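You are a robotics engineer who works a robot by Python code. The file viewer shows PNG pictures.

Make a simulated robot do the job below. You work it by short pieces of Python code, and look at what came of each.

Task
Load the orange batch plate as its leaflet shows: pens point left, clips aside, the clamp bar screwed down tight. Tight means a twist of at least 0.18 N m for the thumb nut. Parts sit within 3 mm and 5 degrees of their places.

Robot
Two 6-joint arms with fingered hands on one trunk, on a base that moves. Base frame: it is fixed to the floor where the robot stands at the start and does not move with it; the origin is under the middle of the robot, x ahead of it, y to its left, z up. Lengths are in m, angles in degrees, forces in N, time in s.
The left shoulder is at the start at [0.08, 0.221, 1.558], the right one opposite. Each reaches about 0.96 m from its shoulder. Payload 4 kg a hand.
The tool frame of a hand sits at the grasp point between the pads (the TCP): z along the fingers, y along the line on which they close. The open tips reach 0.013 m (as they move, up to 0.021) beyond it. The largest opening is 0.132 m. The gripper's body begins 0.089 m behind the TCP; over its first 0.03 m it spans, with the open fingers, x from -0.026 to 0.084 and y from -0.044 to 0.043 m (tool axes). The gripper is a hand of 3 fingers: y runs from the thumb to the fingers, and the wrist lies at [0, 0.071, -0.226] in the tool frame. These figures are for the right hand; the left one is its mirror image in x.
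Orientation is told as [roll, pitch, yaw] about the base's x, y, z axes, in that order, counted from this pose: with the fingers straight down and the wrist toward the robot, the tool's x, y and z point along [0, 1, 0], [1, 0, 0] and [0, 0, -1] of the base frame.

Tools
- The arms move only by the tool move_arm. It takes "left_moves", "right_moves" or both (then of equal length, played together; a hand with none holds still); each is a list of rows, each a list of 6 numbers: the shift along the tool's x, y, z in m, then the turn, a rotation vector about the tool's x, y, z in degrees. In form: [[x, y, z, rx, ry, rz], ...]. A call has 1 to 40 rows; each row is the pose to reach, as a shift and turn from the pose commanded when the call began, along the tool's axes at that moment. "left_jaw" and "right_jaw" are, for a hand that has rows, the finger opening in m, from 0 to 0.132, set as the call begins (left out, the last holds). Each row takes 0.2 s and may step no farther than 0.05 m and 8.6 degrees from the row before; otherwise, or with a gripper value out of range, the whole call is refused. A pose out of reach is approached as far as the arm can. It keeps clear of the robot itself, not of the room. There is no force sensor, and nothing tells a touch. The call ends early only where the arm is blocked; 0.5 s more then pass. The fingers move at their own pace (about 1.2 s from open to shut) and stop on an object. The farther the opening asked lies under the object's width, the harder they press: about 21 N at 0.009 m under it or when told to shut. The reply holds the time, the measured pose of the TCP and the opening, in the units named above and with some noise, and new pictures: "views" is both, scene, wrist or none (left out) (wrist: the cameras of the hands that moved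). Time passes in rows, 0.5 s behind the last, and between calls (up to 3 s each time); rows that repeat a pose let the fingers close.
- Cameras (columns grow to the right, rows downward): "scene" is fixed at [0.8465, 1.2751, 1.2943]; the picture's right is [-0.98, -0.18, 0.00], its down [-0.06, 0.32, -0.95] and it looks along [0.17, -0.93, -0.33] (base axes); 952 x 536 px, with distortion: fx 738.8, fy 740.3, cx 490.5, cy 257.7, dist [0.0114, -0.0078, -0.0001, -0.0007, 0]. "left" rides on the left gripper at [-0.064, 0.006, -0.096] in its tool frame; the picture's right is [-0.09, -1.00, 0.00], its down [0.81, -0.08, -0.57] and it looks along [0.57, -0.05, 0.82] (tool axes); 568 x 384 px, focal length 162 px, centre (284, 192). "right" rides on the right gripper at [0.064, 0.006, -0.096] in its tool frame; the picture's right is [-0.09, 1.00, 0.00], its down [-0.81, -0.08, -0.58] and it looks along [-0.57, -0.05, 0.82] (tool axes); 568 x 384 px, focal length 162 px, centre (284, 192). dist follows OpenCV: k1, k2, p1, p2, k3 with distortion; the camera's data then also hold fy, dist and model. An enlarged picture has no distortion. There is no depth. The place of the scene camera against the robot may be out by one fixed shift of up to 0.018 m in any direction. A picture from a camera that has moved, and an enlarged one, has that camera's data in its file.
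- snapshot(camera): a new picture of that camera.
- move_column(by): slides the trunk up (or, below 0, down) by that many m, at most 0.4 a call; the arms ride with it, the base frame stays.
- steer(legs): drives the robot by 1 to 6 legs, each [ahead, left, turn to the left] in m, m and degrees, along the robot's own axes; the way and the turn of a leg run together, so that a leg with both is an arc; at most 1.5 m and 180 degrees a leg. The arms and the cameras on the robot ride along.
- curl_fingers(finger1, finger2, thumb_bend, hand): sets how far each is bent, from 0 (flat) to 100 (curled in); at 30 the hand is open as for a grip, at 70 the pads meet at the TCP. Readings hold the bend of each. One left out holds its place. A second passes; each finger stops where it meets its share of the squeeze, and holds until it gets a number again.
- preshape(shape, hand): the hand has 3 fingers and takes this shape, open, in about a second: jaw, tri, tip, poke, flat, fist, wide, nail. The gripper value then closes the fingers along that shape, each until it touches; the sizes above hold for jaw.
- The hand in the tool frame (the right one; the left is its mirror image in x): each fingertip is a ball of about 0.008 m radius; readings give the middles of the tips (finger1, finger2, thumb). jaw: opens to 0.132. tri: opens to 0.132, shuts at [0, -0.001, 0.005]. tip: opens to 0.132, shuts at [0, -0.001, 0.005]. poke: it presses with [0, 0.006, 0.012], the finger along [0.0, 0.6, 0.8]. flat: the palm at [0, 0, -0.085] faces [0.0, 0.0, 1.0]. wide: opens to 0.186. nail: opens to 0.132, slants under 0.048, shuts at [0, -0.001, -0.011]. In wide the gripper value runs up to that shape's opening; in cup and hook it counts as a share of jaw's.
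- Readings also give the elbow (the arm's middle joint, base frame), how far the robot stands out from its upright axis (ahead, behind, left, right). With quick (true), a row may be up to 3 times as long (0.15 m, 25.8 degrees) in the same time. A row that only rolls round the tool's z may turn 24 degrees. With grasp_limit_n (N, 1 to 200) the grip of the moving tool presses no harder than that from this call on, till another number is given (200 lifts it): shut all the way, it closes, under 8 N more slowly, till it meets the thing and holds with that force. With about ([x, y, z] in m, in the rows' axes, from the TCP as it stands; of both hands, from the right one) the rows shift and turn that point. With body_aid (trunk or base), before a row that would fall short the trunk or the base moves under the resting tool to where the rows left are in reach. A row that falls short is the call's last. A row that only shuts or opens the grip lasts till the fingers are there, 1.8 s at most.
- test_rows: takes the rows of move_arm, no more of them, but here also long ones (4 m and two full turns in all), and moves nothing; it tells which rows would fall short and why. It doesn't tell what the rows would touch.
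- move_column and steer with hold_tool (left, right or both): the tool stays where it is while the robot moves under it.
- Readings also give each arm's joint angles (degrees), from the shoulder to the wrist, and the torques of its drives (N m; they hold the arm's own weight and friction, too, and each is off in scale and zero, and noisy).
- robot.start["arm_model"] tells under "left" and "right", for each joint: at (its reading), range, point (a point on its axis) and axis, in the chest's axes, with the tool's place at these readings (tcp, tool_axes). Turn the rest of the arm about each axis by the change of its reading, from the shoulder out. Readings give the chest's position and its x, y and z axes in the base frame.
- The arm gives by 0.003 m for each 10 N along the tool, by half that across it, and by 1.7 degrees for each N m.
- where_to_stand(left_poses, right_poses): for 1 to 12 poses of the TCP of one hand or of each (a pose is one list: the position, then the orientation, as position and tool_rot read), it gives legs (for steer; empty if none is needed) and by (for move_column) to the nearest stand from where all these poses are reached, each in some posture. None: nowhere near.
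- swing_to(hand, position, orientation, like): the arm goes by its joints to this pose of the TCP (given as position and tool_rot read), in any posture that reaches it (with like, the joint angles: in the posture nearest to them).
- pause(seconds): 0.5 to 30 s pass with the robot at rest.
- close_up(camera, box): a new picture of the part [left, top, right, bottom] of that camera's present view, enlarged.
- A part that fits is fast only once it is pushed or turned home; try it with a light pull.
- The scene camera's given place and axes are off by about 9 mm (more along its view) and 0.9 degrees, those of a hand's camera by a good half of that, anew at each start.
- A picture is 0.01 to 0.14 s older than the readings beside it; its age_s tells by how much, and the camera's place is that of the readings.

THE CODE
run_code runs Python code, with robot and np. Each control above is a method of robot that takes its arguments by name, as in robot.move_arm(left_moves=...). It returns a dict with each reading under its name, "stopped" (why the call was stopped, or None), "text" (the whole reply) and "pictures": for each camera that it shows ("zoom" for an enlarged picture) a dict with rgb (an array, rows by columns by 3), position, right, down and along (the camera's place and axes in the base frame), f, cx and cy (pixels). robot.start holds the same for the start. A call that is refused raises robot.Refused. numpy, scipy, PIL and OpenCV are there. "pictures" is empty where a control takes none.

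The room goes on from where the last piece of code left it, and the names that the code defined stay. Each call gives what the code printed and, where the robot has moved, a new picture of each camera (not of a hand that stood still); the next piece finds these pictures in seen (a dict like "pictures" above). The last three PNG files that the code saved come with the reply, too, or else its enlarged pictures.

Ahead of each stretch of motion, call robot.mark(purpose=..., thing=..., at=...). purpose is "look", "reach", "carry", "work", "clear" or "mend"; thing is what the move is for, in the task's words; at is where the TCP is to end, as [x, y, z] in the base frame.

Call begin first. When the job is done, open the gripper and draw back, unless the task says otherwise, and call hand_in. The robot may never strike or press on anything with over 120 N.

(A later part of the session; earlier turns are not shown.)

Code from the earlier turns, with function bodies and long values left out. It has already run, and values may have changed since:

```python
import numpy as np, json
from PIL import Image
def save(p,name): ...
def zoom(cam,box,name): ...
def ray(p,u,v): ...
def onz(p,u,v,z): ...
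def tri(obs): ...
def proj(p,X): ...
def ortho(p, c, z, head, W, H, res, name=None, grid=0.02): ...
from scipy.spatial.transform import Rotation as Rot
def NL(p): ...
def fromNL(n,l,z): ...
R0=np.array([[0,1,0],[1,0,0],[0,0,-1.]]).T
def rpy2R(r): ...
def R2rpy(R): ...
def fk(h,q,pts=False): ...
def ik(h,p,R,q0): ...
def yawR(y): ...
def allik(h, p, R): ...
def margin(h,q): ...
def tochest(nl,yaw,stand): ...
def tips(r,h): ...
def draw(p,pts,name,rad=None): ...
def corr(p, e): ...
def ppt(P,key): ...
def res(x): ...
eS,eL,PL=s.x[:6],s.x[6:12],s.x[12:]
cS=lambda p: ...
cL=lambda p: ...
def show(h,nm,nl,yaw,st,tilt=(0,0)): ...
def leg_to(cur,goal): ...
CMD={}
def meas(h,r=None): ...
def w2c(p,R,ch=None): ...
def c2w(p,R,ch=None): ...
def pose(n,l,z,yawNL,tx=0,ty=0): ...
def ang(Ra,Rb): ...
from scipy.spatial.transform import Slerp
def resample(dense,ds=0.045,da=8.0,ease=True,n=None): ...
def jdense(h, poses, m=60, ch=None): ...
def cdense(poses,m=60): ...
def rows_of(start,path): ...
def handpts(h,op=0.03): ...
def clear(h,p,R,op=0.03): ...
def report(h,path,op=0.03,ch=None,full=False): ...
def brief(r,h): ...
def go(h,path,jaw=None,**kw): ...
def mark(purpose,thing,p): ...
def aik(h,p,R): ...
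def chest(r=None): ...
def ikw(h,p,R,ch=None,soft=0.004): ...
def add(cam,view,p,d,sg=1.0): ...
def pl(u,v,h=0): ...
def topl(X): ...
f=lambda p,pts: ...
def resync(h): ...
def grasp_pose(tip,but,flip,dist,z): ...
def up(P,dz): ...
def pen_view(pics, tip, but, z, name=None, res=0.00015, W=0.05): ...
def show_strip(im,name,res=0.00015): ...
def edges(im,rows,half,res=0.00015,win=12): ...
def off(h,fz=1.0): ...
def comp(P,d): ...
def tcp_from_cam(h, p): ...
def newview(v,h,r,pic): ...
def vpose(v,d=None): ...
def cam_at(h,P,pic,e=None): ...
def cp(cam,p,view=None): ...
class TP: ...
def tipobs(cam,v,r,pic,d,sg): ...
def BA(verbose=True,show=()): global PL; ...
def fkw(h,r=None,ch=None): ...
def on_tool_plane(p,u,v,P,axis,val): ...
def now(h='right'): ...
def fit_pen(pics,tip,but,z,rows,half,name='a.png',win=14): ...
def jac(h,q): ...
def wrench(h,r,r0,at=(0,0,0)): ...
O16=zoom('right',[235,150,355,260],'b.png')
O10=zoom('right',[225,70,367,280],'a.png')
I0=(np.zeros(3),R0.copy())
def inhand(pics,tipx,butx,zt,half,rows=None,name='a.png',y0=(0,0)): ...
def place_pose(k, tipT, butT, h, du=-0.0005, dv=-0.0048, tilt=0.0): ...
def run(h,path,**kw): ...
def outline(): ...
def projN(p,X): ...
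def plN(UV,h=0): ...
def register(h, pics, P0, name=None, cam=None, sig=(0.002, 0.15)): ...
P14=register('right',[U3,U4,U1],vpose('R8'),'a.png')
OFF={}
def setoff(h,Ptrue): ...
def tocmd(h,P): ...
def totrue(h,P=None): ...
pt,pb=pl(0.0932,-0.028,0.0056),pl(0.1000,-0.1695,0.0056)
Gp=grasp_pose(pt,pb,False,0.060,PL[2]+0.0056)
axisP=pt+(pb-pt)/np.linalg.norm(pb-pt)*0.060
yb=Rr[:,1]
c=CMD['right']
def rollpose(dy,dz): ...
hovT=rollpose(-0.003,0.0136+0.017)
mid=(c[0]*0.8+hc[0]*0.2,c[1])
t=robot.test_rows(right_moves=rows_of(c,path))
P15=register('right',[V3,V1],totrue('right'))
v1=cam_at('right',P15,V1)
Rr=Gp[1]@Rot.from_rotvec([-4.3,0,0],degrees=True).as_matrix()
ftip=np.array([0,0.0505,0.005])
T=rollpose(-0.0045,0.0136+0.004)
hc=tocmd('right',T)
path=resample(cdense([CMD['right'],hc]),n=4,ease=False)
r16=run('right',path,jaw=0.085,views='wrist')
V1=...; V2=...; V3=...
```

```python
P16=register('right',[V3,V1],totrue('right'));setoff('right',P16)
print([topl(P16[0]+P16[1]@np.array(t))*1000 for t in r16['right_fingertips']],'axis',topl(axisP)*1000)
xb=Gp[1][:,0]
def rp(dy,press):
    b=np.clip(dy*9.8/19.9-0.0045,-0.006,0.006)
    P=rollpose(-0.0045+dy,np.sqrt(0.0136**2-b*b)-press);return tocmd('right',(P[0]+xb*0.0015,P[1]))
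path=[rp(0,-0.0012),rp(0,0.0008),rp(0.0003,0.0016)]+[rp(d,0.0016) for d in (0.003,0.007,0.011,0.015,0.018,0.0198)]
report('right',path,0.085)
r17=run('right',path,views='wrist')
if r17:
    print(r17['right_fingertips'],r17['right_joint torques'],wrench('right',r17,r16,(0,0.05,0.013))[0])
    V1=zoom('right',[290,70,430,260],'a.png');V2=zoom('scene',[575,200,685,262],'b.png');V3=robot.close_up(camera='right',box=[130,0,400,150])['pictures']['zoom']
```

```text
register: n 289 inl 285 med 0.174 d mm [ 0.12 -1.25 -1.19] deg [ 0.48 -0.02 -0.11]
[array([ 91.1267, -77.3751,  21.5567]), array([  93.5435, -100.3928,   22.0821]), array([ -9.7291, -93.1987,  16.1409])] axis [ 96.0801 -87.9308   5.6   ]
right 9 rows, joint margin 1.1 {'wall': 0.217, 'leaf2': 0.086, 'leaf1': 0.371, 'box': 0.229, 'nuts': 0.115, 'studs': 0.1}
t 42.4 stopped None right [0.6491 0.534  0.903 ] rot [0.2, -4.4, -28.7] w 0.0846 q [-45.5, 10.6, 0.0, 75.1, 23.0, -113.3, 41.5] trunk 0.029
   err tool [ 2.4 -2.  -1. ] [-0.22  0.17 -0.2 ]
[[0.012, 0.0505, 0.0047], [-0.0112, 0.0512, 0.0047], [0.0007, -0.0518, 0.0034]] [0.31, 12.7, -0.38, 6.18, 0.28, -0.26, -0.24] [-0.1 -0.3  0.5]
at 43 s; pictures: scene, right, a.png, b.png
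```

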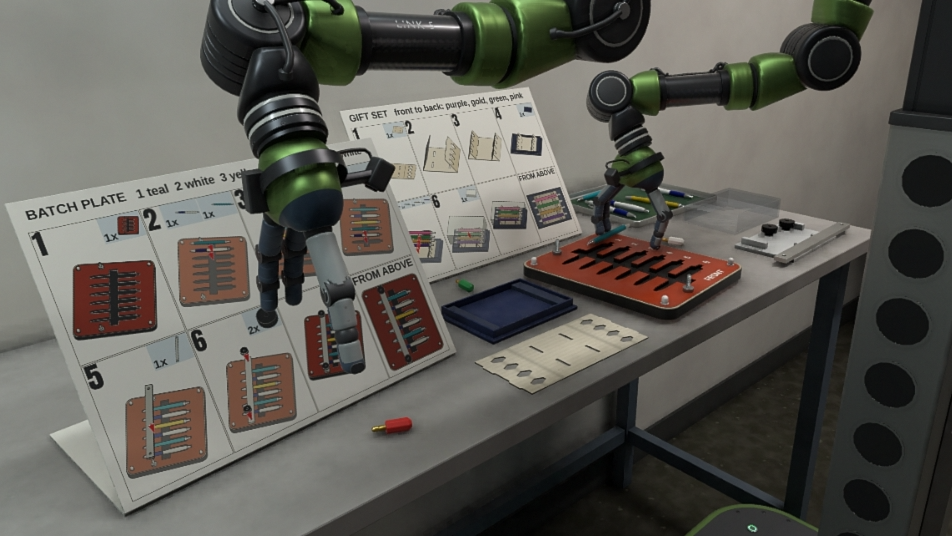

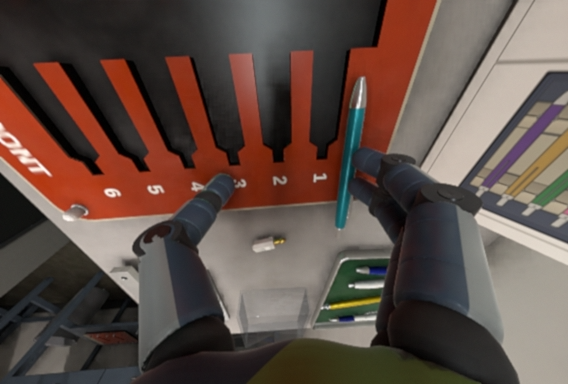

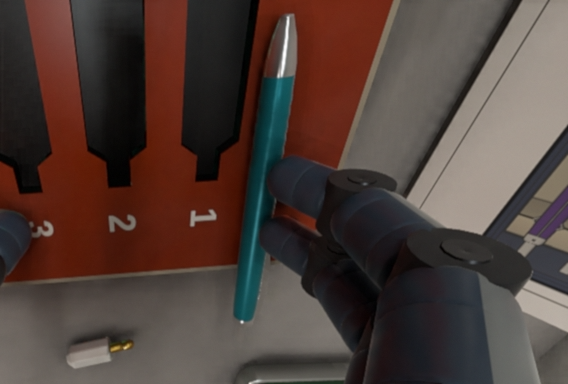

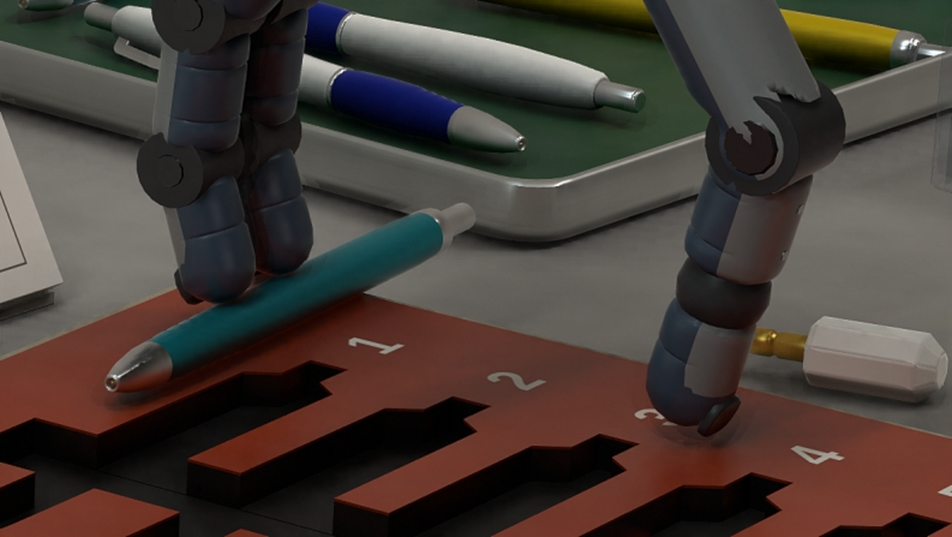

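```python
P17=register('right',[V3,V1],totrue('right'));v1=cam_at('right',P17,V1);v2=cp('scene',V2)
pt=onz(v1,288,15,PL[2]+0.0056);pb=tri([(v1,243,320),(v2,468,215)])[0];print(topl(pt),topl(tri([(v1,288,15),(v2,113,382)])[0]),topl(pb));pb[2]=pt[2]
TILT=-4.5
def nail_pose(tip,but,flip,dist,zsurf,tilt=TILT):
    # TCP pose with the nails just on the surface, tips centred on the pen
    p,R=grasp_pose(tip,but,flip,dist,0);R=R@Rot.from_rotvec([tilt,0,0],degrees=True).as_matrix()
    p[2]=zsurf+0.0085;return p-R@np.array([0,0,-0.012]),R
G=nail_pose(pt,pb,False,0.0575,PL[2]);print(NL(G[0]),ikw('right',*tocmd('right',G)))
c=CMD['right'];hov=tocmd('right',up(G,0.022))
p1=[up(c,0.004),up(c,0.010)];go('right',p1)
c=CMD['right'];path=resample(cdense([c,(np.r_[(c[0]*0.25+hov[0]*0.75)[:2],c[0][2]+0.001],hov[1]),hov]),n=7);report('right',path,0.05)
r18=run('right',path,jaw=0.019,views='wrist')
if r18:
    print(r18['right_fingertips'],r18['right_joint torques'])
    V1=zoom('right',[235,60,355,270],'a.png');V2=zoom('scene',[565,200,675,262],'b.png');V3=robot.close_up(camera='right',box=[60,0,400,190])['pictures']['zoom'];V4=zoom('right',[250,180,350,260],'c.png')
```

```text
register: n 296 inl 295 med 0.171 d mm [-0.66  1.1   0.71] deg [-0.01 -0.29  0.34]
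[ 0.1027 -0.0267  0.0056] [ 0.1022 -0.0267  0.0062] [ 0.1042 -0.1523  0.0103]
[0.6932 0.5393 0.8792] [ -41.6332   18.1121    0.       60.5907   21.2668 -107.5754   37.1053]
t 43.5 stopped None right [0.648  0.5322 0.9125] rot [0.2, -4.4, -28.7] w 0.0846 q [-45.5, 10.4, 0.0, 77.0, 23.3, -114.9, 42.2] trunk 0.029
   err tool [ 0.8 -3.3 -0.6] [-0.22  0.17 -0.2 ]
right 7 rows, joint margin 0.1 {'wall': 0.174, 'leaf2': 0.063, 'leaf1': 0.364, 'box': 0.236, 'nuts': 0.134, 'studs': 0.09}
t 45.5 stopped None right [0.6945 0.5398 0.9032] rot [0.2, -4.4, -31.0] w 0.0198 q [-42.2, 16.7, 0.0, 67.0, 22.0, -111.8, 39.6] trunk 0.029
   err tool [ 0.6 -0.6 -0.3] [-0.02  0.15  0.01]
[[0.0111, 0.0178, -0.0107], [-0.0118, 0.018, -0.0112], [-0.0001, -0.0184, -0.0122]] [0.32, 14.74, -0.28, 6.87, 0.26, -0.26, -0.19]
at 46 s; pictures: scene, right, a.png, b.png, c.png
```

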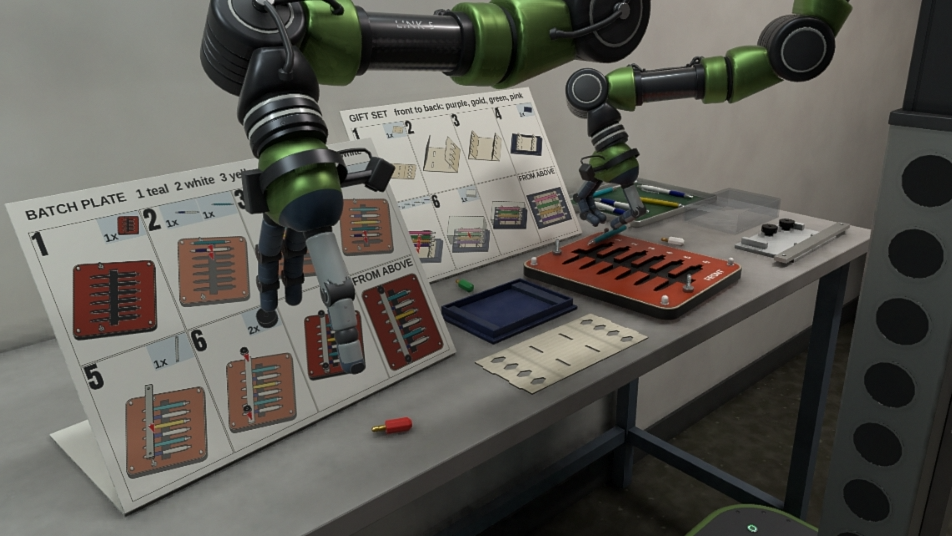

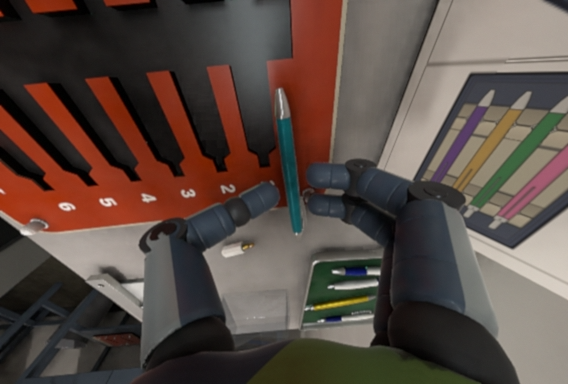

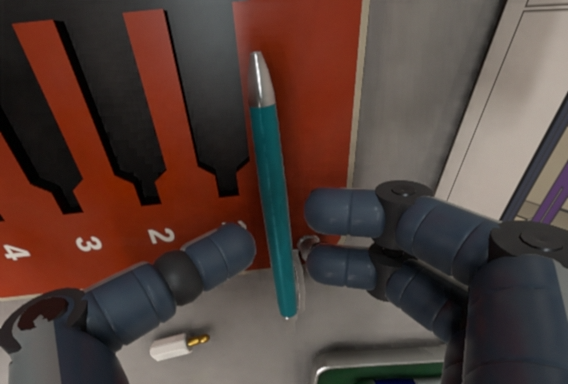

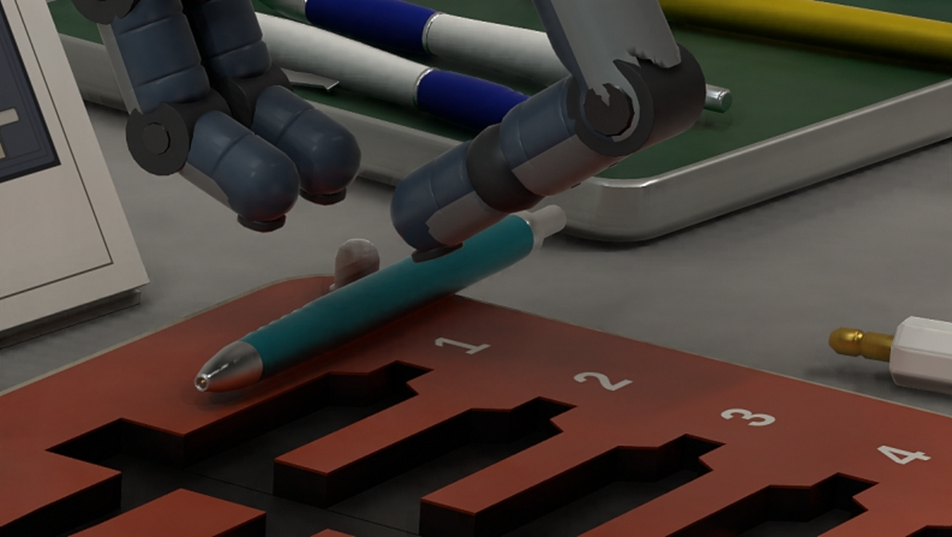

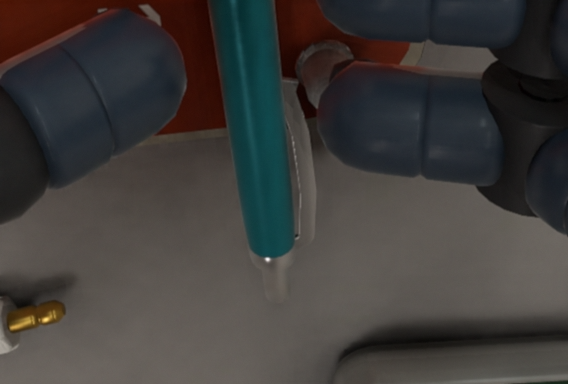

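```python
P18=register('right',[V3,V1],totrue('right'));setoff('right',P18)
cs=[cam_at('right',P18,x) for x in (V4,V1)]
pt,pb,bk=fit_pen(cs,pl(0.1025,-0.0267,0.0056),pl(0.1075,-0.1687,0.0056),PL[2]+0.0056,[220,260,300,340,380,420,460,500,540],0.0054)
print(topl(pt),topl(pb),topl(tri([(cs[0],277,297),(cp('scene',V2),560,217)])[0]))
print([topl(P18[0]+P18[1]@np.array(t))*1000 for t in r18['right_fingertips']])
```

```text
register: n 317 inl 288 med 0.248 d mm [-0.52 -0.    1.38] deg [-0.1  -0.33  0.22]
[[220.0, 0.1, 9.9], [260.0, -0.0, 10.3], [300.0, 0.0, 10.3], [340.0, -0.1, 11.1], [380.0, -0.1, 11.4], [420.0, -0.1, 11.7], [460.0, -0.1, 11.7], [500.0, 0.1, 11.4], [540.0, 0.1, 11.4]]
[ 0.1016 -0.0268  0.0056] [ 0.1086 -0.1686  0.0056] [ 0.1086 -0.1693  0.0058]
[array([121.0401, -73.0963,  32.0918]), array([121.5487, -95.9919,  32.5725]), array([ 85.0185, -84.8481,  30.5213])]
at 46 s; pictures: a.png
```

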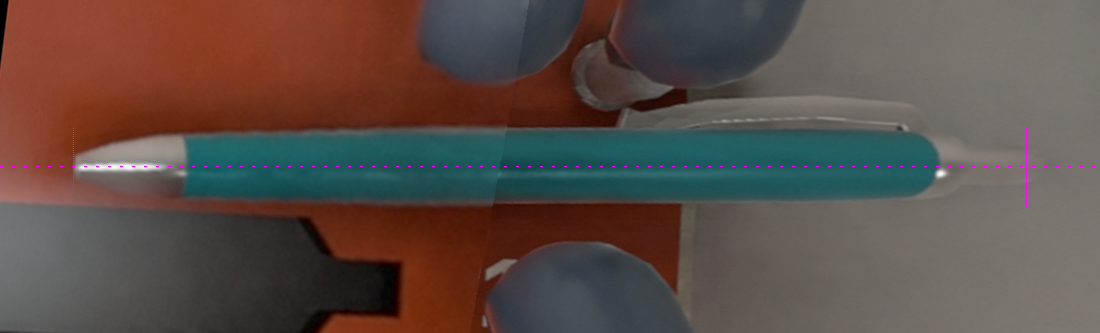

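```python
G=nail_pose(pt,pb,False,0.057,PL[2]);G=(G[0]+G[1][:,1]*0.0006,G[1])
path=[tocmd('right',up(G,z)) for z in (0.016,0.008,0.002,-0.001)]
r19=run('right',path,views='wrist');print(r19['right_fingertips'],wrench('right',r19,r18))
V1=zoom('right',[235,60,355,270],'a.png');V2=zoom('scene',[565,200,675,262],'b.png');V3=robot.close_up(camera='right',box=[20,0,400,200])['pictures']['zoom']
P19=register('right',[V3,V1],totrue('right'));print([topl(P19[0]+P19[1]@np.array(t))*1000 for t in r19['right_fingertips']])
```

```text
t 46.8 stopped None right [0.6948 0.5401 0.8814] rot [-0.2, -4.0, -29.0] w 0.0196 q [-42.2, 18.9, 0.0, 59.8, 20.5, -108.5, 35.9] trunk 0.029
   err tool [ 0.2 -2.2 -2.9] [ 0.05 -0.17 -0.03]
[[0.0116, 0.0167, -0.0094], [-0.0121, 0.0174, -0.0108], [-0.0001, -0.0179, -0.0125]] (array([ 0.9, -1.2, -6.3]), array([-0.2, -2.8,  2.9,  0.4,  0.6,  1.5]), array([ -3.19,  -7.27, -11.36,  -1.73,   0.91,   0.36]))
register: n 277 inl 246 med 0.193 d mm [-0.59 -0.11  2.52] deg [-0.08  0.18  0.08]
[array([121.3262, -71.6484,   8.7173]), array([123.1206, -95.2838,  10.2303]), array([ 87.2298, -85.0971,   9.1982])]
at 47 s; pictures: scene, right, a.png, b.png
```

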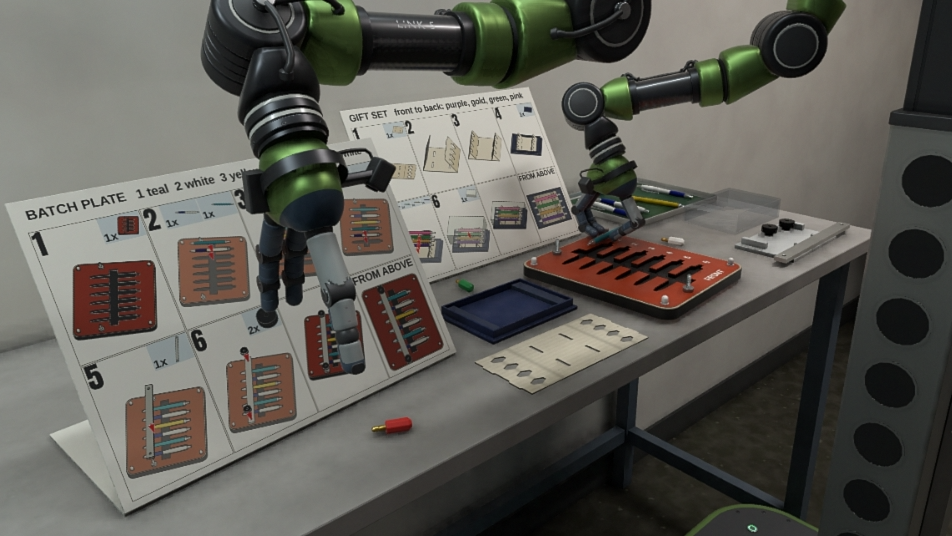

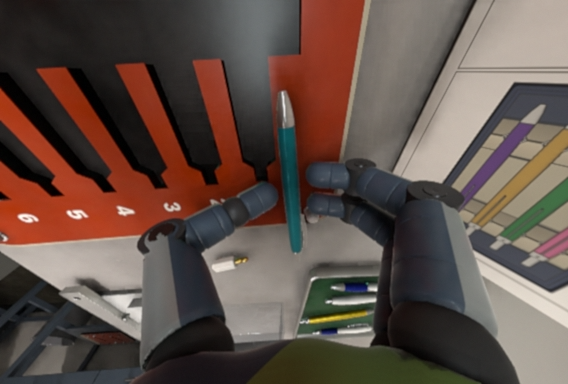

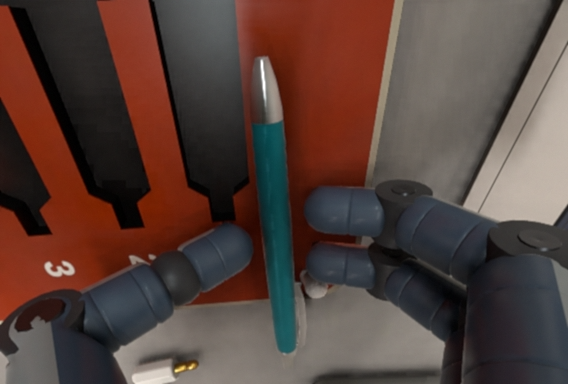

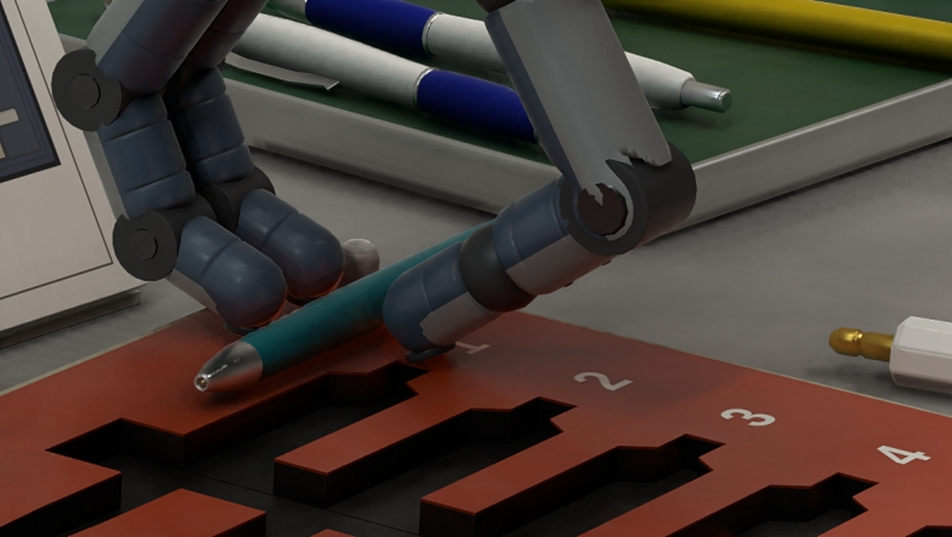

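```python
c=CMD['right']
r20=go('right',[c],jaw=0.0,grasp_limit_n=5,views='wrist');print(r20['right_fingertips'],r20['right_bend'],wrench('right',r20,r18)[0])
W1=zoom('right',[245,150,345,230],'a.png');V2=zoom('scene',[565,200,675,262],'b.png');W2=zoom('right',[235,60,355,270],'c.png')
```

```text
t 48.1 stopped None right [0.6946 0.5401 0.8805] rot [0.1, -4.1, -28.9] w 0.0091 q [-42.1, 18.7, 0.0, 60.0, 20.5, -108.3, 35.6] trunk 0.029
   err tool [ 0.2 -2.5 -2.1] [-0.05  0.14 -0.13]
[[0.0121, 0.009, -0.0114], [-0.0115, 0.0089, -0.0112], [0.0001, -0.015, -0.0141]] [74.0, 74.0, 51.0] [ 0.4 -0.8 -4.3]
at 48 s; pictures: scene, right, a.png, b.png, c.png
```

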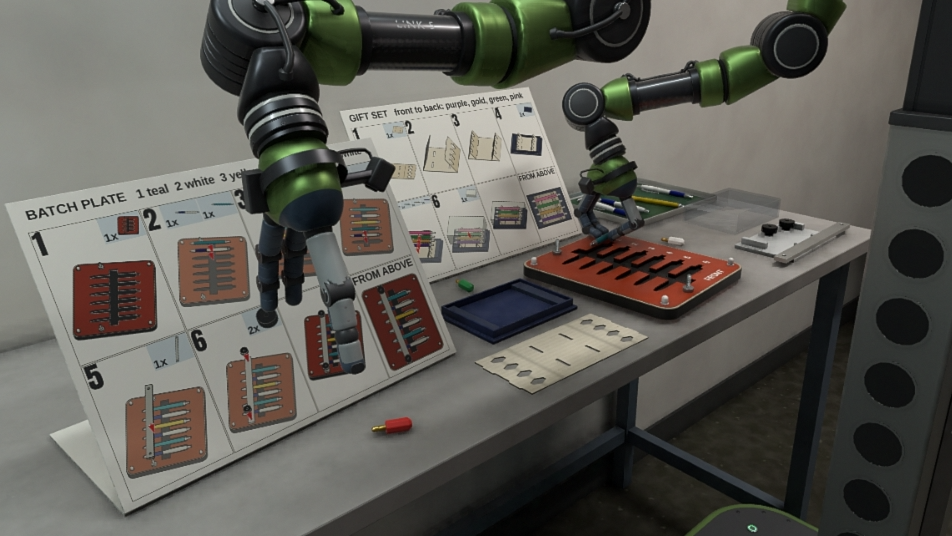

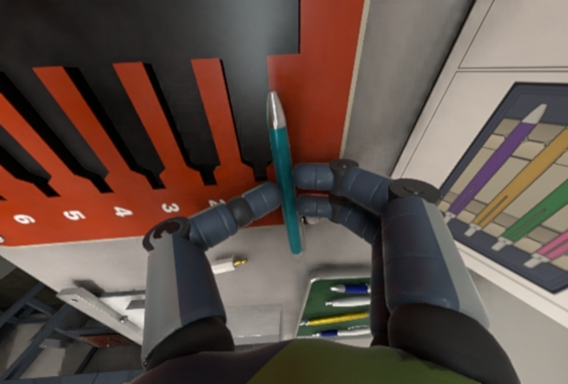

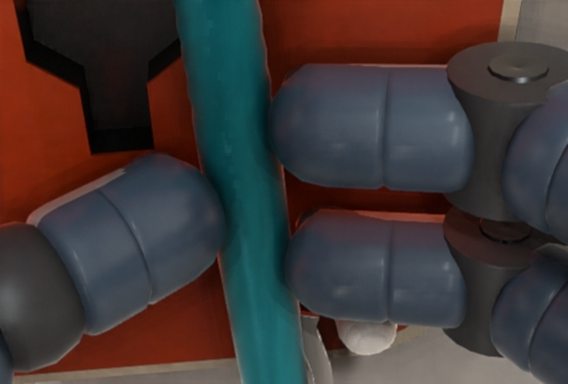

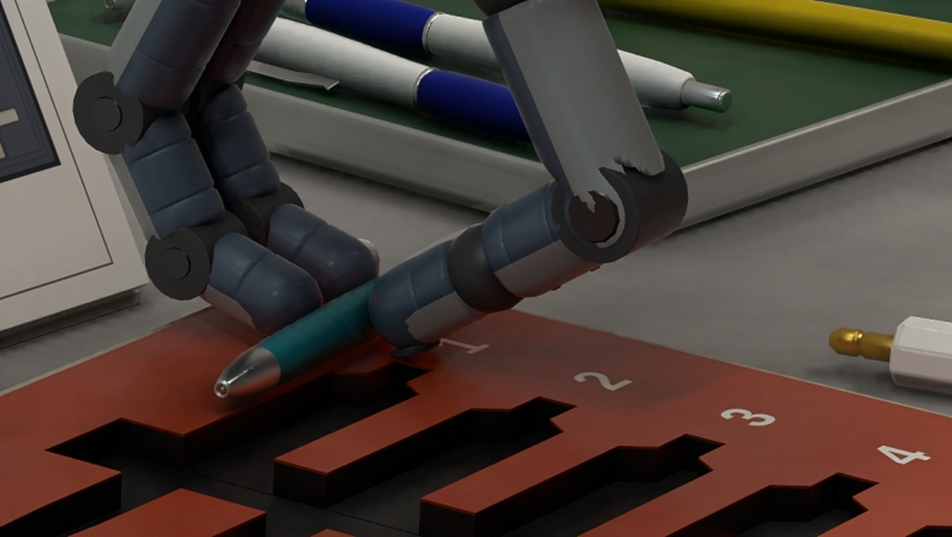

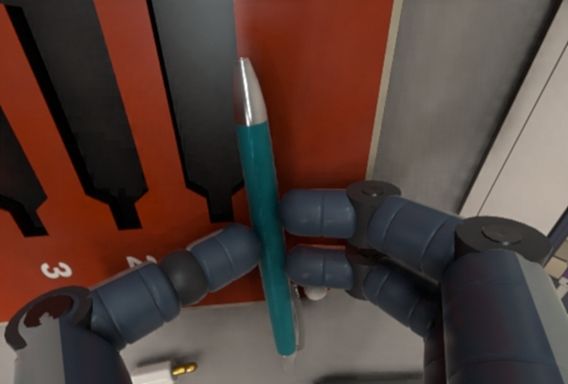

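```python
def inhand_fit(pics,flip,dist,zt,half,rows,name='a.png',y0=(0,0),win=22):
    s=-1 if flip else 1;cs=[cam_at('right',I0,p) for p in pics]
    tip=R0@np.array([s*dist,y0[0],zt]);but=R0@np.array([s*(dist-0.142),y0[1],zt])
    t,b,bk=fit_pen(cs,tip,but,-zt,rows,half,name,win=win)
    return R0.T@t,R0.T@b,(lambda u,v:R0.T@bk(u,v))
c_=cam_at('right',I0,W2);tipT=R0.T@onz(c_,244,58,0.0093);butT=R0.T@onz(c_,286,350,0.0093);print(tipT,butT)
d=(butT-tipT)/np.linalg.norm(butT-tipT);butT=tipT+d*0.142
def place_pose(k,tipT,butT,h,tilt=TILT,du=-0.0005,dv=-0.0050):
    # true TCP pose: pen axis along the slot, its middle h above the plate top; hand leaning by tilt about the pen
    d=tipT-butT;d=d/np.linalg.norm(d);a=np.degrees(np.arctan2(d[1],d[0]))
    R=yawR(PL[3]+a);ax=R@np.array([d[0],d[1],0]);ax*=np.sign(d[0])/np.linalg.norm(ax)
    R=Rot.from_rotvec(ax*np.radians(tilt)).as_matrix()@R
    return pl((3.5-k)*PL[4]+du,dv,h)-R@((tipT+butT)/2),R
setoff('right',P18) if False else None
H=place_pose(1,tipT,butT,0.0125);print([topl(H[0]+H[1]@x)*1000 for x in (tipT,butT,np.array([0.0215,0.031,-0.02]))])
c=CMD['right'];Hc=tocmd('right',H);m=(Hc[0]*0.5+c[0]*0.5,Slerp([0,1],Rot.from_matrix([c[1],Hc[1]]))(0.5).as_matrix());m[0][2]=c[0][2]+0.017
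path=[up(c,0.004),up(c,0.011)]+resample(cdense([up(c,0.011),m,Hc]),ds=0.028);report('right',path)
mark('carry','teal pen',H[0]-[0,0,0.007])
r21=run('right',path,jaw=0.0,grasp_limit_n=1.5,views='wrist')
if r21:
    print(r21['right_fingertips'],r21['right_bend'])
    X1=zoom('right',[225,60,345,165],'a.png');X2=zoom('right',[245,195,355,280],'b.png');X3=zoom('scene',[540,200,660,268],'c.png');X4=robot.close_up(camera='right',box=[0,30,380,280])['pictures']['zoom']
```

```text
[ 0.0578 -0.0054 -0.0093] [-0.0678 -0.0014 -0.0093]
[array([84.4003, 66.    , 12.5   ]), array([ 84.4003, -76.    ,  12.5   ]), array([118.6871,  28.5145,  25.9315])]
right 7 rows, joint margin 5.2 {'wall': 0.171, 'leaf2': 0.061, 'leaf1': 0.273, 'box': 0.231, 'nuts': 0.157, 'studs': 0.009}
t 50.2 stopped None right [0.6684 0.6296 0.8864] rot [-0.1, -4.1, -33.6] w 0.0 q [-51.0, 27.8, 0.0, 46.9, 26.1, -99.4, 46.5] trunk 0.029
   err tool [-0.5 -4.  -0.1] [-0.05 -0.17 -0.13]
[[0.0118, 0.0032, -0.011], [-0.0123, 0.0037, -0.01], [-0.0001, -0.0076, -0.012]] [76.0, 76.0, 59.0]
at 50 s; pictures: scene, right, a.png, b.png, c.png
```

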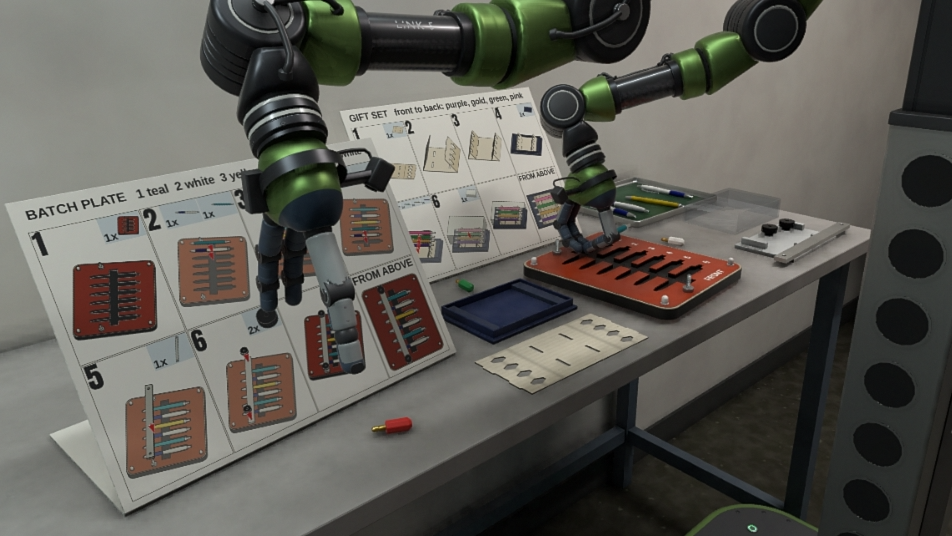

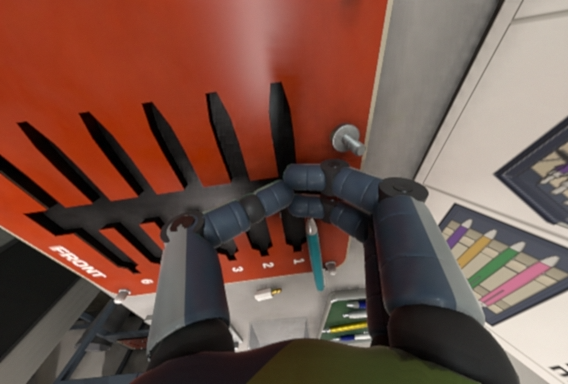

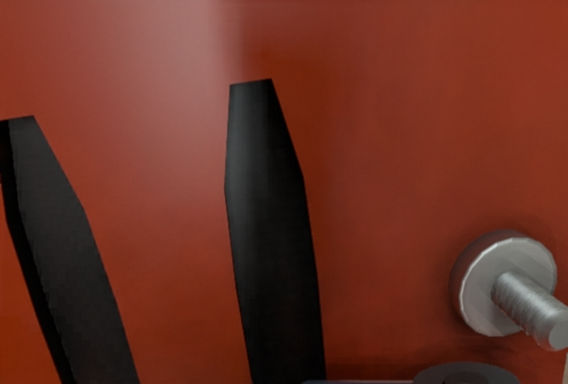

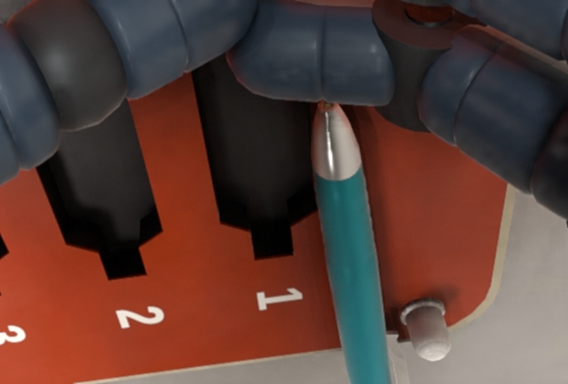

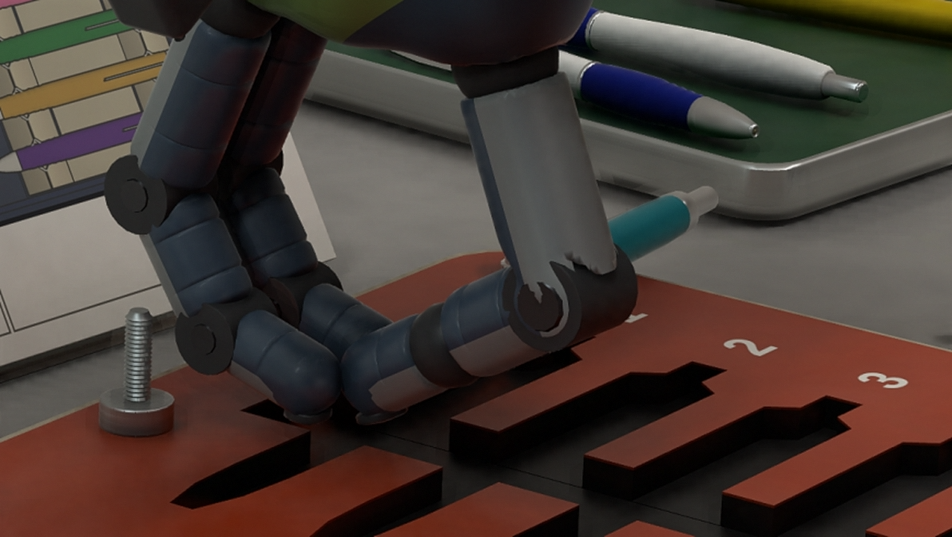

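```python
def toolview(p,zt,c=(0,0),W=0.07,Hh=0.07,res=0.00012):
    return ortho(cam_at('right',I0,p),(R0@np.array([c[0],c[1],0]))[:2],-zt,90,W,Hh,res)[0]
a=toolview(O16,-0.012,(-0.005,0));b=toolview(O10,-0.012,(-0.005,0));c_=toolview(W1,-0.012,(-0.005,0))
im=np.hstack([a,b]);Image.fromarray(im).save('a.png')
ov=np.dstack([a[...,1],b[...,1],b[...,1]]);Image.fromarray(np.hstack([np.clip(ov*1.6,0,255).astype(np.uint8),c_])).save('b.png')
P21=register('right',[X4,X1,X2],totrue('right'));x2=cam_at('right',P21,X2)
print(topl(onz(x2,328,108,PL[2]+0.0056)),topl(onz(x2,368,380,PL[2]+0.0056)),topl(onz(cp('scene',X3),712,197,PL[2]+0.0056)))
```

```text
register: n 268 inl 257 med 0.132 d mm [-1.64  0.   -1.59] deg [-0.41  0.53  0.18]
[ 0.0982 -0.0275  0.0056] [ 0.1054 -0.1305  0.0056] [ 0.1089 -0.1704  0.0056]
at 50 s; pictures: a.png, b.png
```

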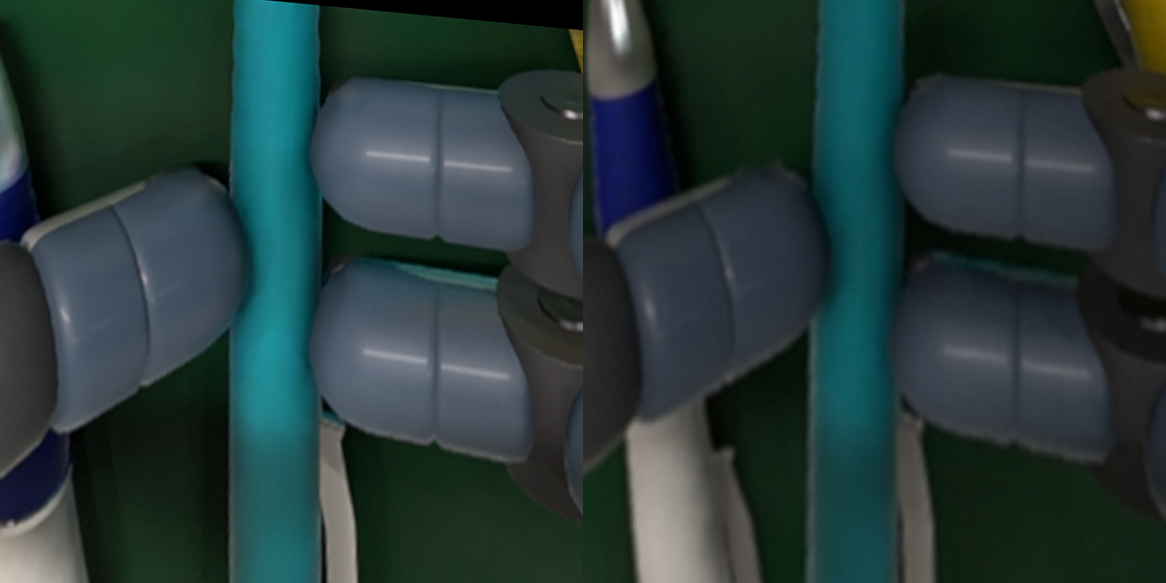

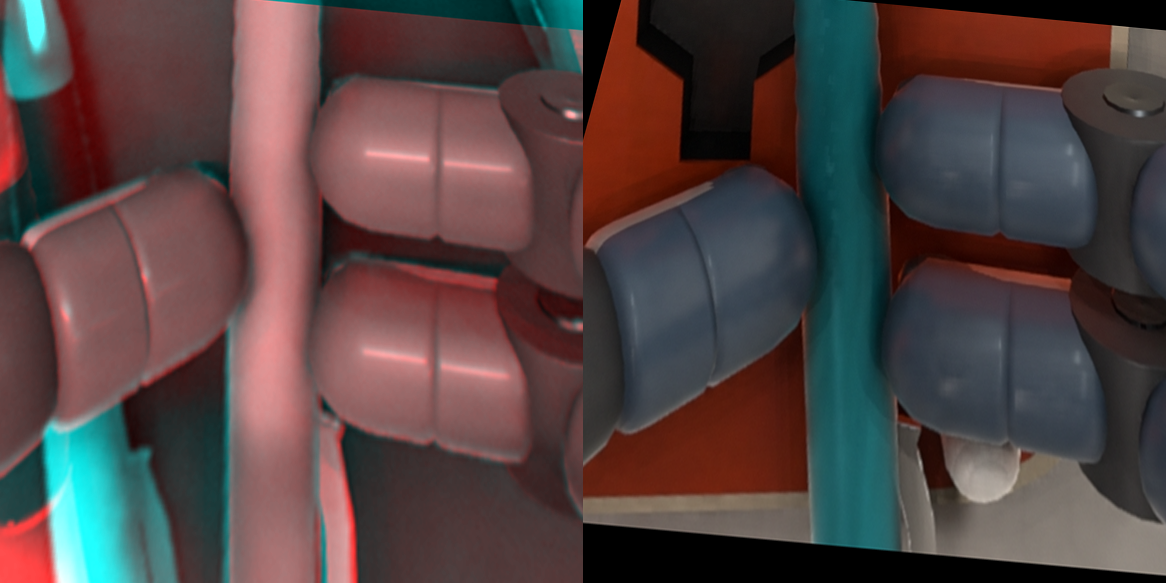

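```python
pt,pb=pl(0.0982,-0.0272,0.0056),pl(0.1086,-0.1688,0.0056)
setoff('right',P18) if False else None
TILT=-3.5
G=nail_pose(pt,pb,False,0.057,PL[2],TILT);c=CMD['right'];hov=tocmd('right',up(G,0.014))
mark('mend','teal pen',G[0])
m1=(c[0]*0.85+hov[0]*0.15,c[1]);m1[0][2]=c[0][2]+0.013;m2=(c[0]*0.15+hov[0]*0.85,hov[1]);m2[0][2]=hov[0][2]+0.006
path=resample(cdense([c,m1,m2,hov]),ds=0.025);report('right',path)
r22=run('right',path,jaw=0.019,grasp_limit_n=200,views='wrist')
if r22:
    V1=zoom('right',[235,60,355,270],'a.png');V3=robot.close_up(camera='right',box=[40,0,400,200])['pictures']['zoom'];V4=zoom('right',[250,180,350,270],'c.png')
    newview('T','right',r22,V1);P22=register('right',[V3,V1],(totrue('right')[0],vpose('T')[1]));setoff('right',P22)
    pt,pb,bk=fit_pen([cam_at('right',P22,x) for x in (V4,V1)],pt,pb,PL[2]+0.0056,[220,260,300,340,380,420],0.0054,'b.png')
    print(topl(pt),topl(pb),[topl(P22[0]+P22[1]@np.array(t))*1000 for t in r22['right_fingertips']])
```

```text
right 6 rows, joint margin 3.3 {'wall': 0.17, 'leaf2': 0.067, 'leaf1': 0.279, 'box': 0.235, 'nuts': 0.158, 'studs': 0.015}
t 51.9 stopped None right [0.6921 0.5401 0.8946] rot [0.1, -3.0, -27.7] w 0.0191 q [-42.2, 18.4, 0.0, 62.7, 20.9, -111.7, 35.7] trunk 0.029
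   err tool [ 0.7 -2.2 -1.2] [0.05 0.11 0.04]
register: n 281 inl 262 med 0.237 d mm [-0.06  0.18  0.14] deg [-0.25 -0.34 -0.12]
[[220.0, -0.0, 10.3], [260.0, 0.1, 10.5], [300.0, -0.1, 10.5], [340.0, 0.0, 11.0], [380.0, -0.1, 11.4], [420.0, -0.0, 11.6]]
[ 0.0981 -0.0272  0.0056] [ 0.1082 -0.1688  0.0056] [array([118.2695, -71.1031,  22.8084]), array([120.5348, -94.7003,  22.5456]), array([ 85.369 , -85.7725,  21.7024])]
at 52 s; pictures: scene, right, a.png, c.png, b.png
```

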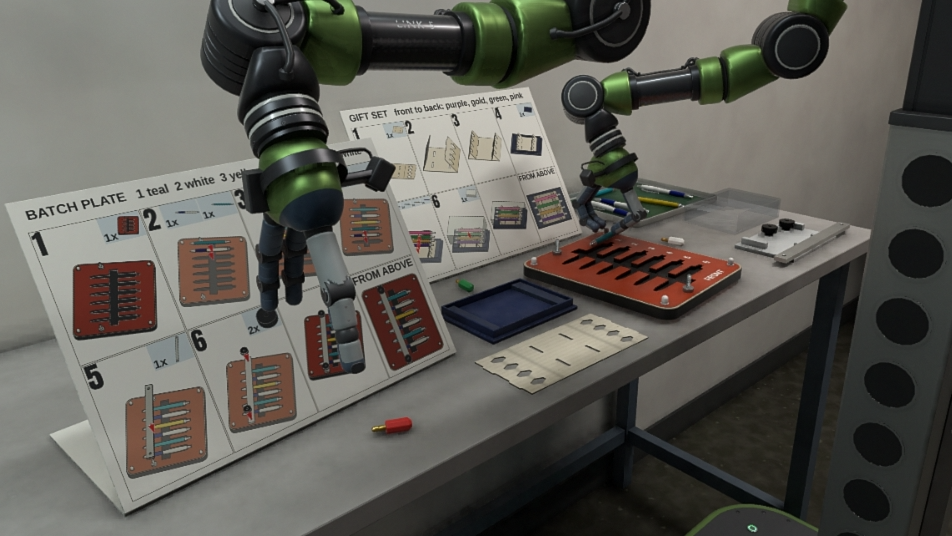

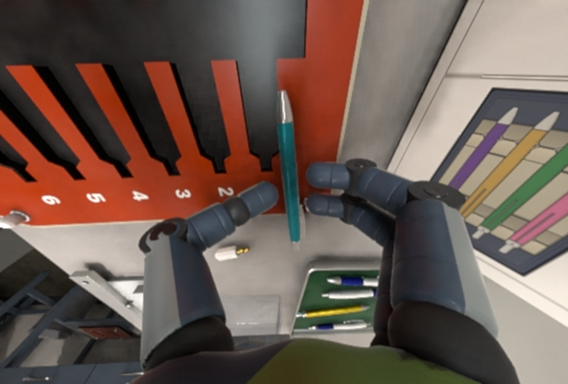

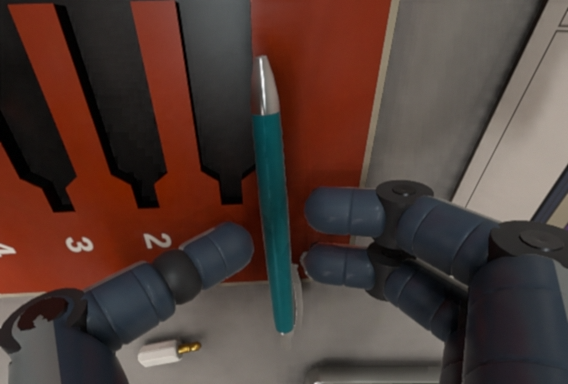

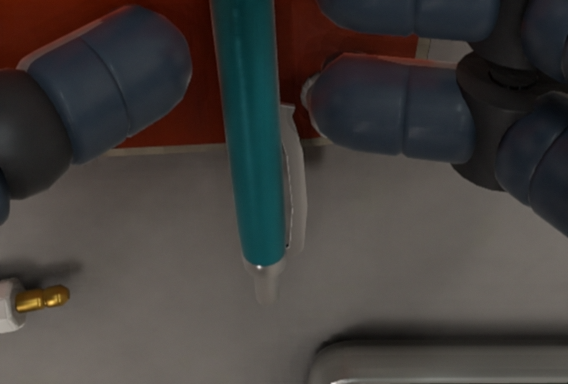

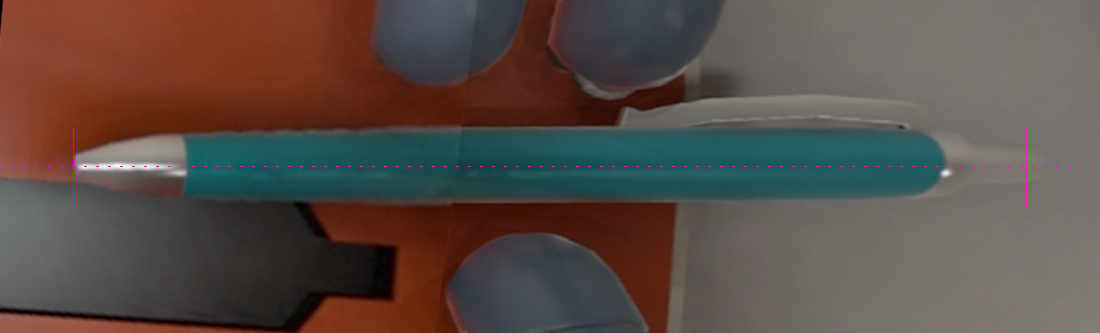

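```python
G=nail_pose(pt,pb,False,0.057,PL[2],TILT);G=(G[0]+G[1][:,1]*0.0004,G[1])
path=[tocmd('right',up(G,z)) for z in (0.008,0.002,-0.001)]
r23=run('right',path);print(r23['right_fingertips'],wrench('right',r23,r22)[0])
r24=go('right',[CMD['right']],jaw=0.0,grasp_limit_n=15,views='wrist');print(r24['right_fingertips'],r24['right_bend'],wrench('right',r24,r22)[0])
W3=zoom('right',[245,150,345,230],'a.png');V2=zoom('scene',[575,210,665,261],'b.png');W4=zoom('right',[235,60,355,270],'c.png')
Image.fromarray(np.hstack([toolview(W1,-0.012,(-0.005,0)),toolview(W3,-0.012,(-0.005,0))])).save('a.png')
```

```text
t 52.9 stopped None right [0.6929 0.5386 0.8813] rot [0.0, -3.1, -27.8] w 0.0195 q [-42.1, 19.3, 0.0, 59.1, 20.5, -109.2, 34.6] trunk 0.029
   err tool [-0.7 -1.9 -3. ] [ 0.05  0.   -0.03]
[[0.0116, 0.0164, -0.0112], [-0.0121, 0.0169, -0.0109], [-0.0003, -0.0182, -0.0128]] [-0.1 -0.7 -4.9]
t 54.2 stopped None right [0.6932 0.5387 0.881 ] rot [0.0, -3.1, -27.8] w 0.0076 q [-42.1, 19.3, 0.0, 59.0, 20.4, -109.2, 34.6] trunk 0.029
   err tool [-0.7 -1.6 -2.6] [ 0.05  0.   -0.03]
[[0.0112, 0.0112, -0.0108], [-0.0122, 0.0111, -0.0111], [-0.0005, -0.013, -0.0132]] [73.0, 73.0, 54.0] [ 0.2 -0.5 -3.8]
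at 54 s; pictures: scene, right, b.png, c.png, a.png
```

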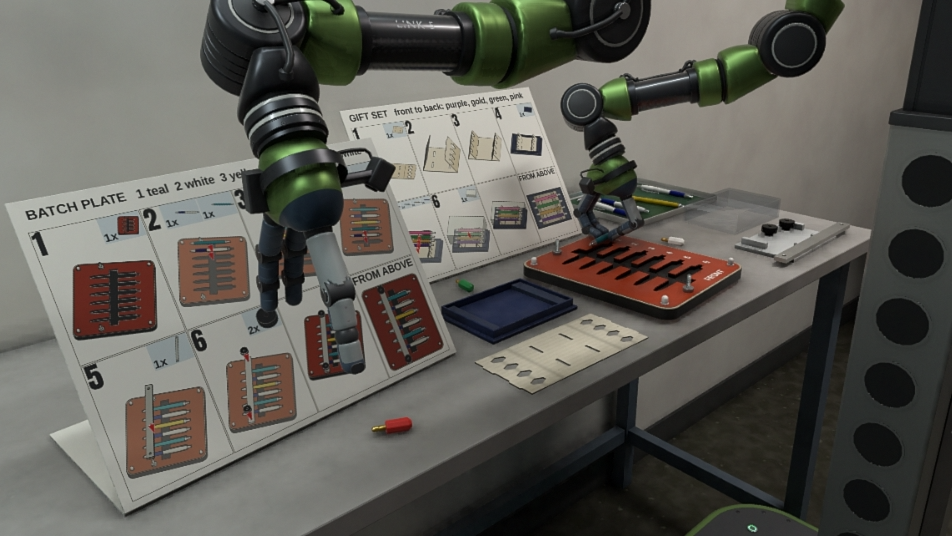

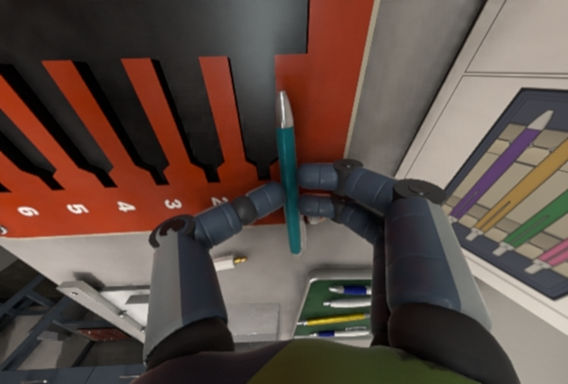

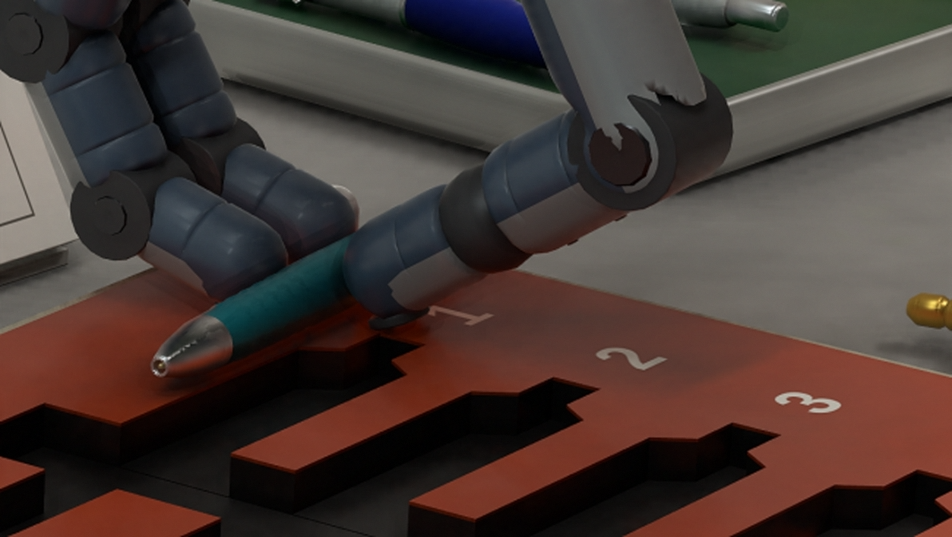

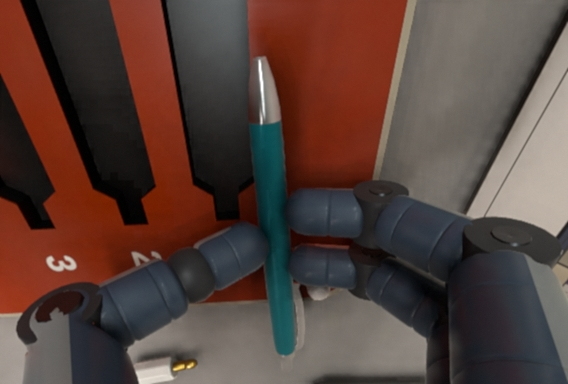

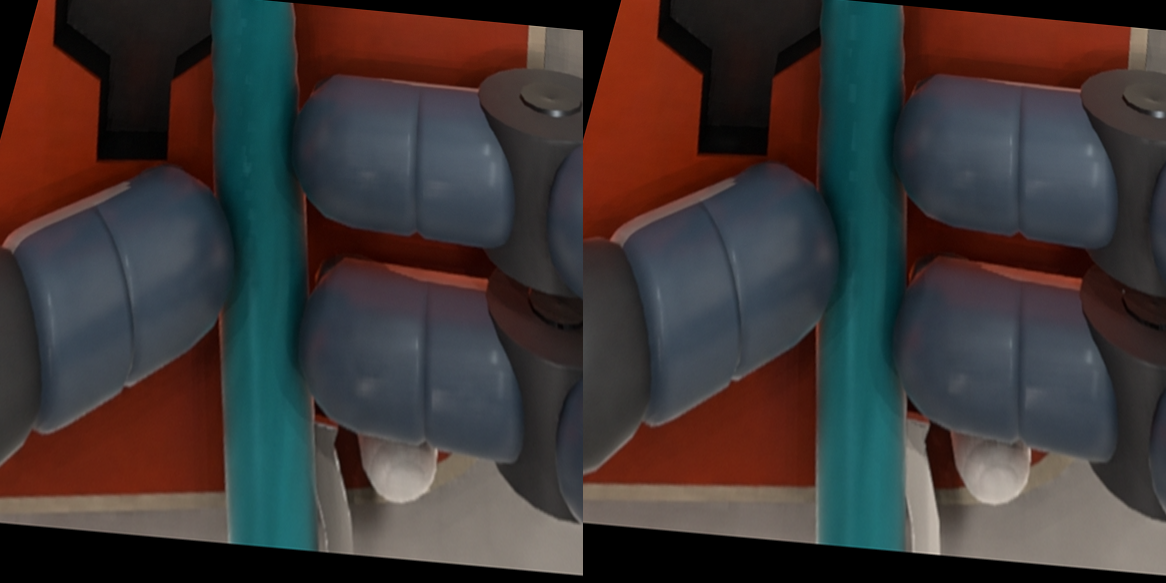

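```python
V3=robot.close_up(camera='right',box=[20,0,400,200])['pictures']['zoom'];newview('T','right',r24,V3)
P24=register('right',[V3,W4],(totrue('right')[0]+[0,0,0.002],vpose('T')[1]))
T=[P24[0]+P24[1]@np.array(t) for t in r24['right_fingertips']];print([topl(t)*1000 for t in T])
v2=cp('scene',V2);q=dict(v2);q['rgb']=(255*(V2['rgb']/255)**0.6).astype(np.uint8);draw(q,T,'a.png',0.008);q['rgb']=np.array(Image.open('a.png'))
fl=[np.r_[t[:2],PL[2]] for t in T]+[pl(0.085+s*0.0044,-0.0786) for s in (-1,1)]+[pl(0.051+s*0.0044,-0.0786) for s in (-1,1)]+[pl(0.085-0.0108,-0.013),pl(0.051+0.0108,-0.013)]
draw(q,fl,'a.png');Image.open('a.png').crop((100,130,660,480)).resize((1120,700),Image.BICUBIC).save('a.png')
w3=cam_at('right',I0,W3);draw(w3,[R0@np.array(t) for t in r24['right_fingertips']],'b.png',0.008)
```

```text
register: n 262 inl 236 med 0.208 d mm [ 0.4  -0.59 -0.28] deg [-0.17 -0.26 -0.13]
[array([114.116 , -72.3327,   8.7151]), array([115.7035, -95.679 ,   9.015 ]), array([ 90.7329, -85.7718,   9.6687])]
at 54 s; pictures: a.png, b.png
```

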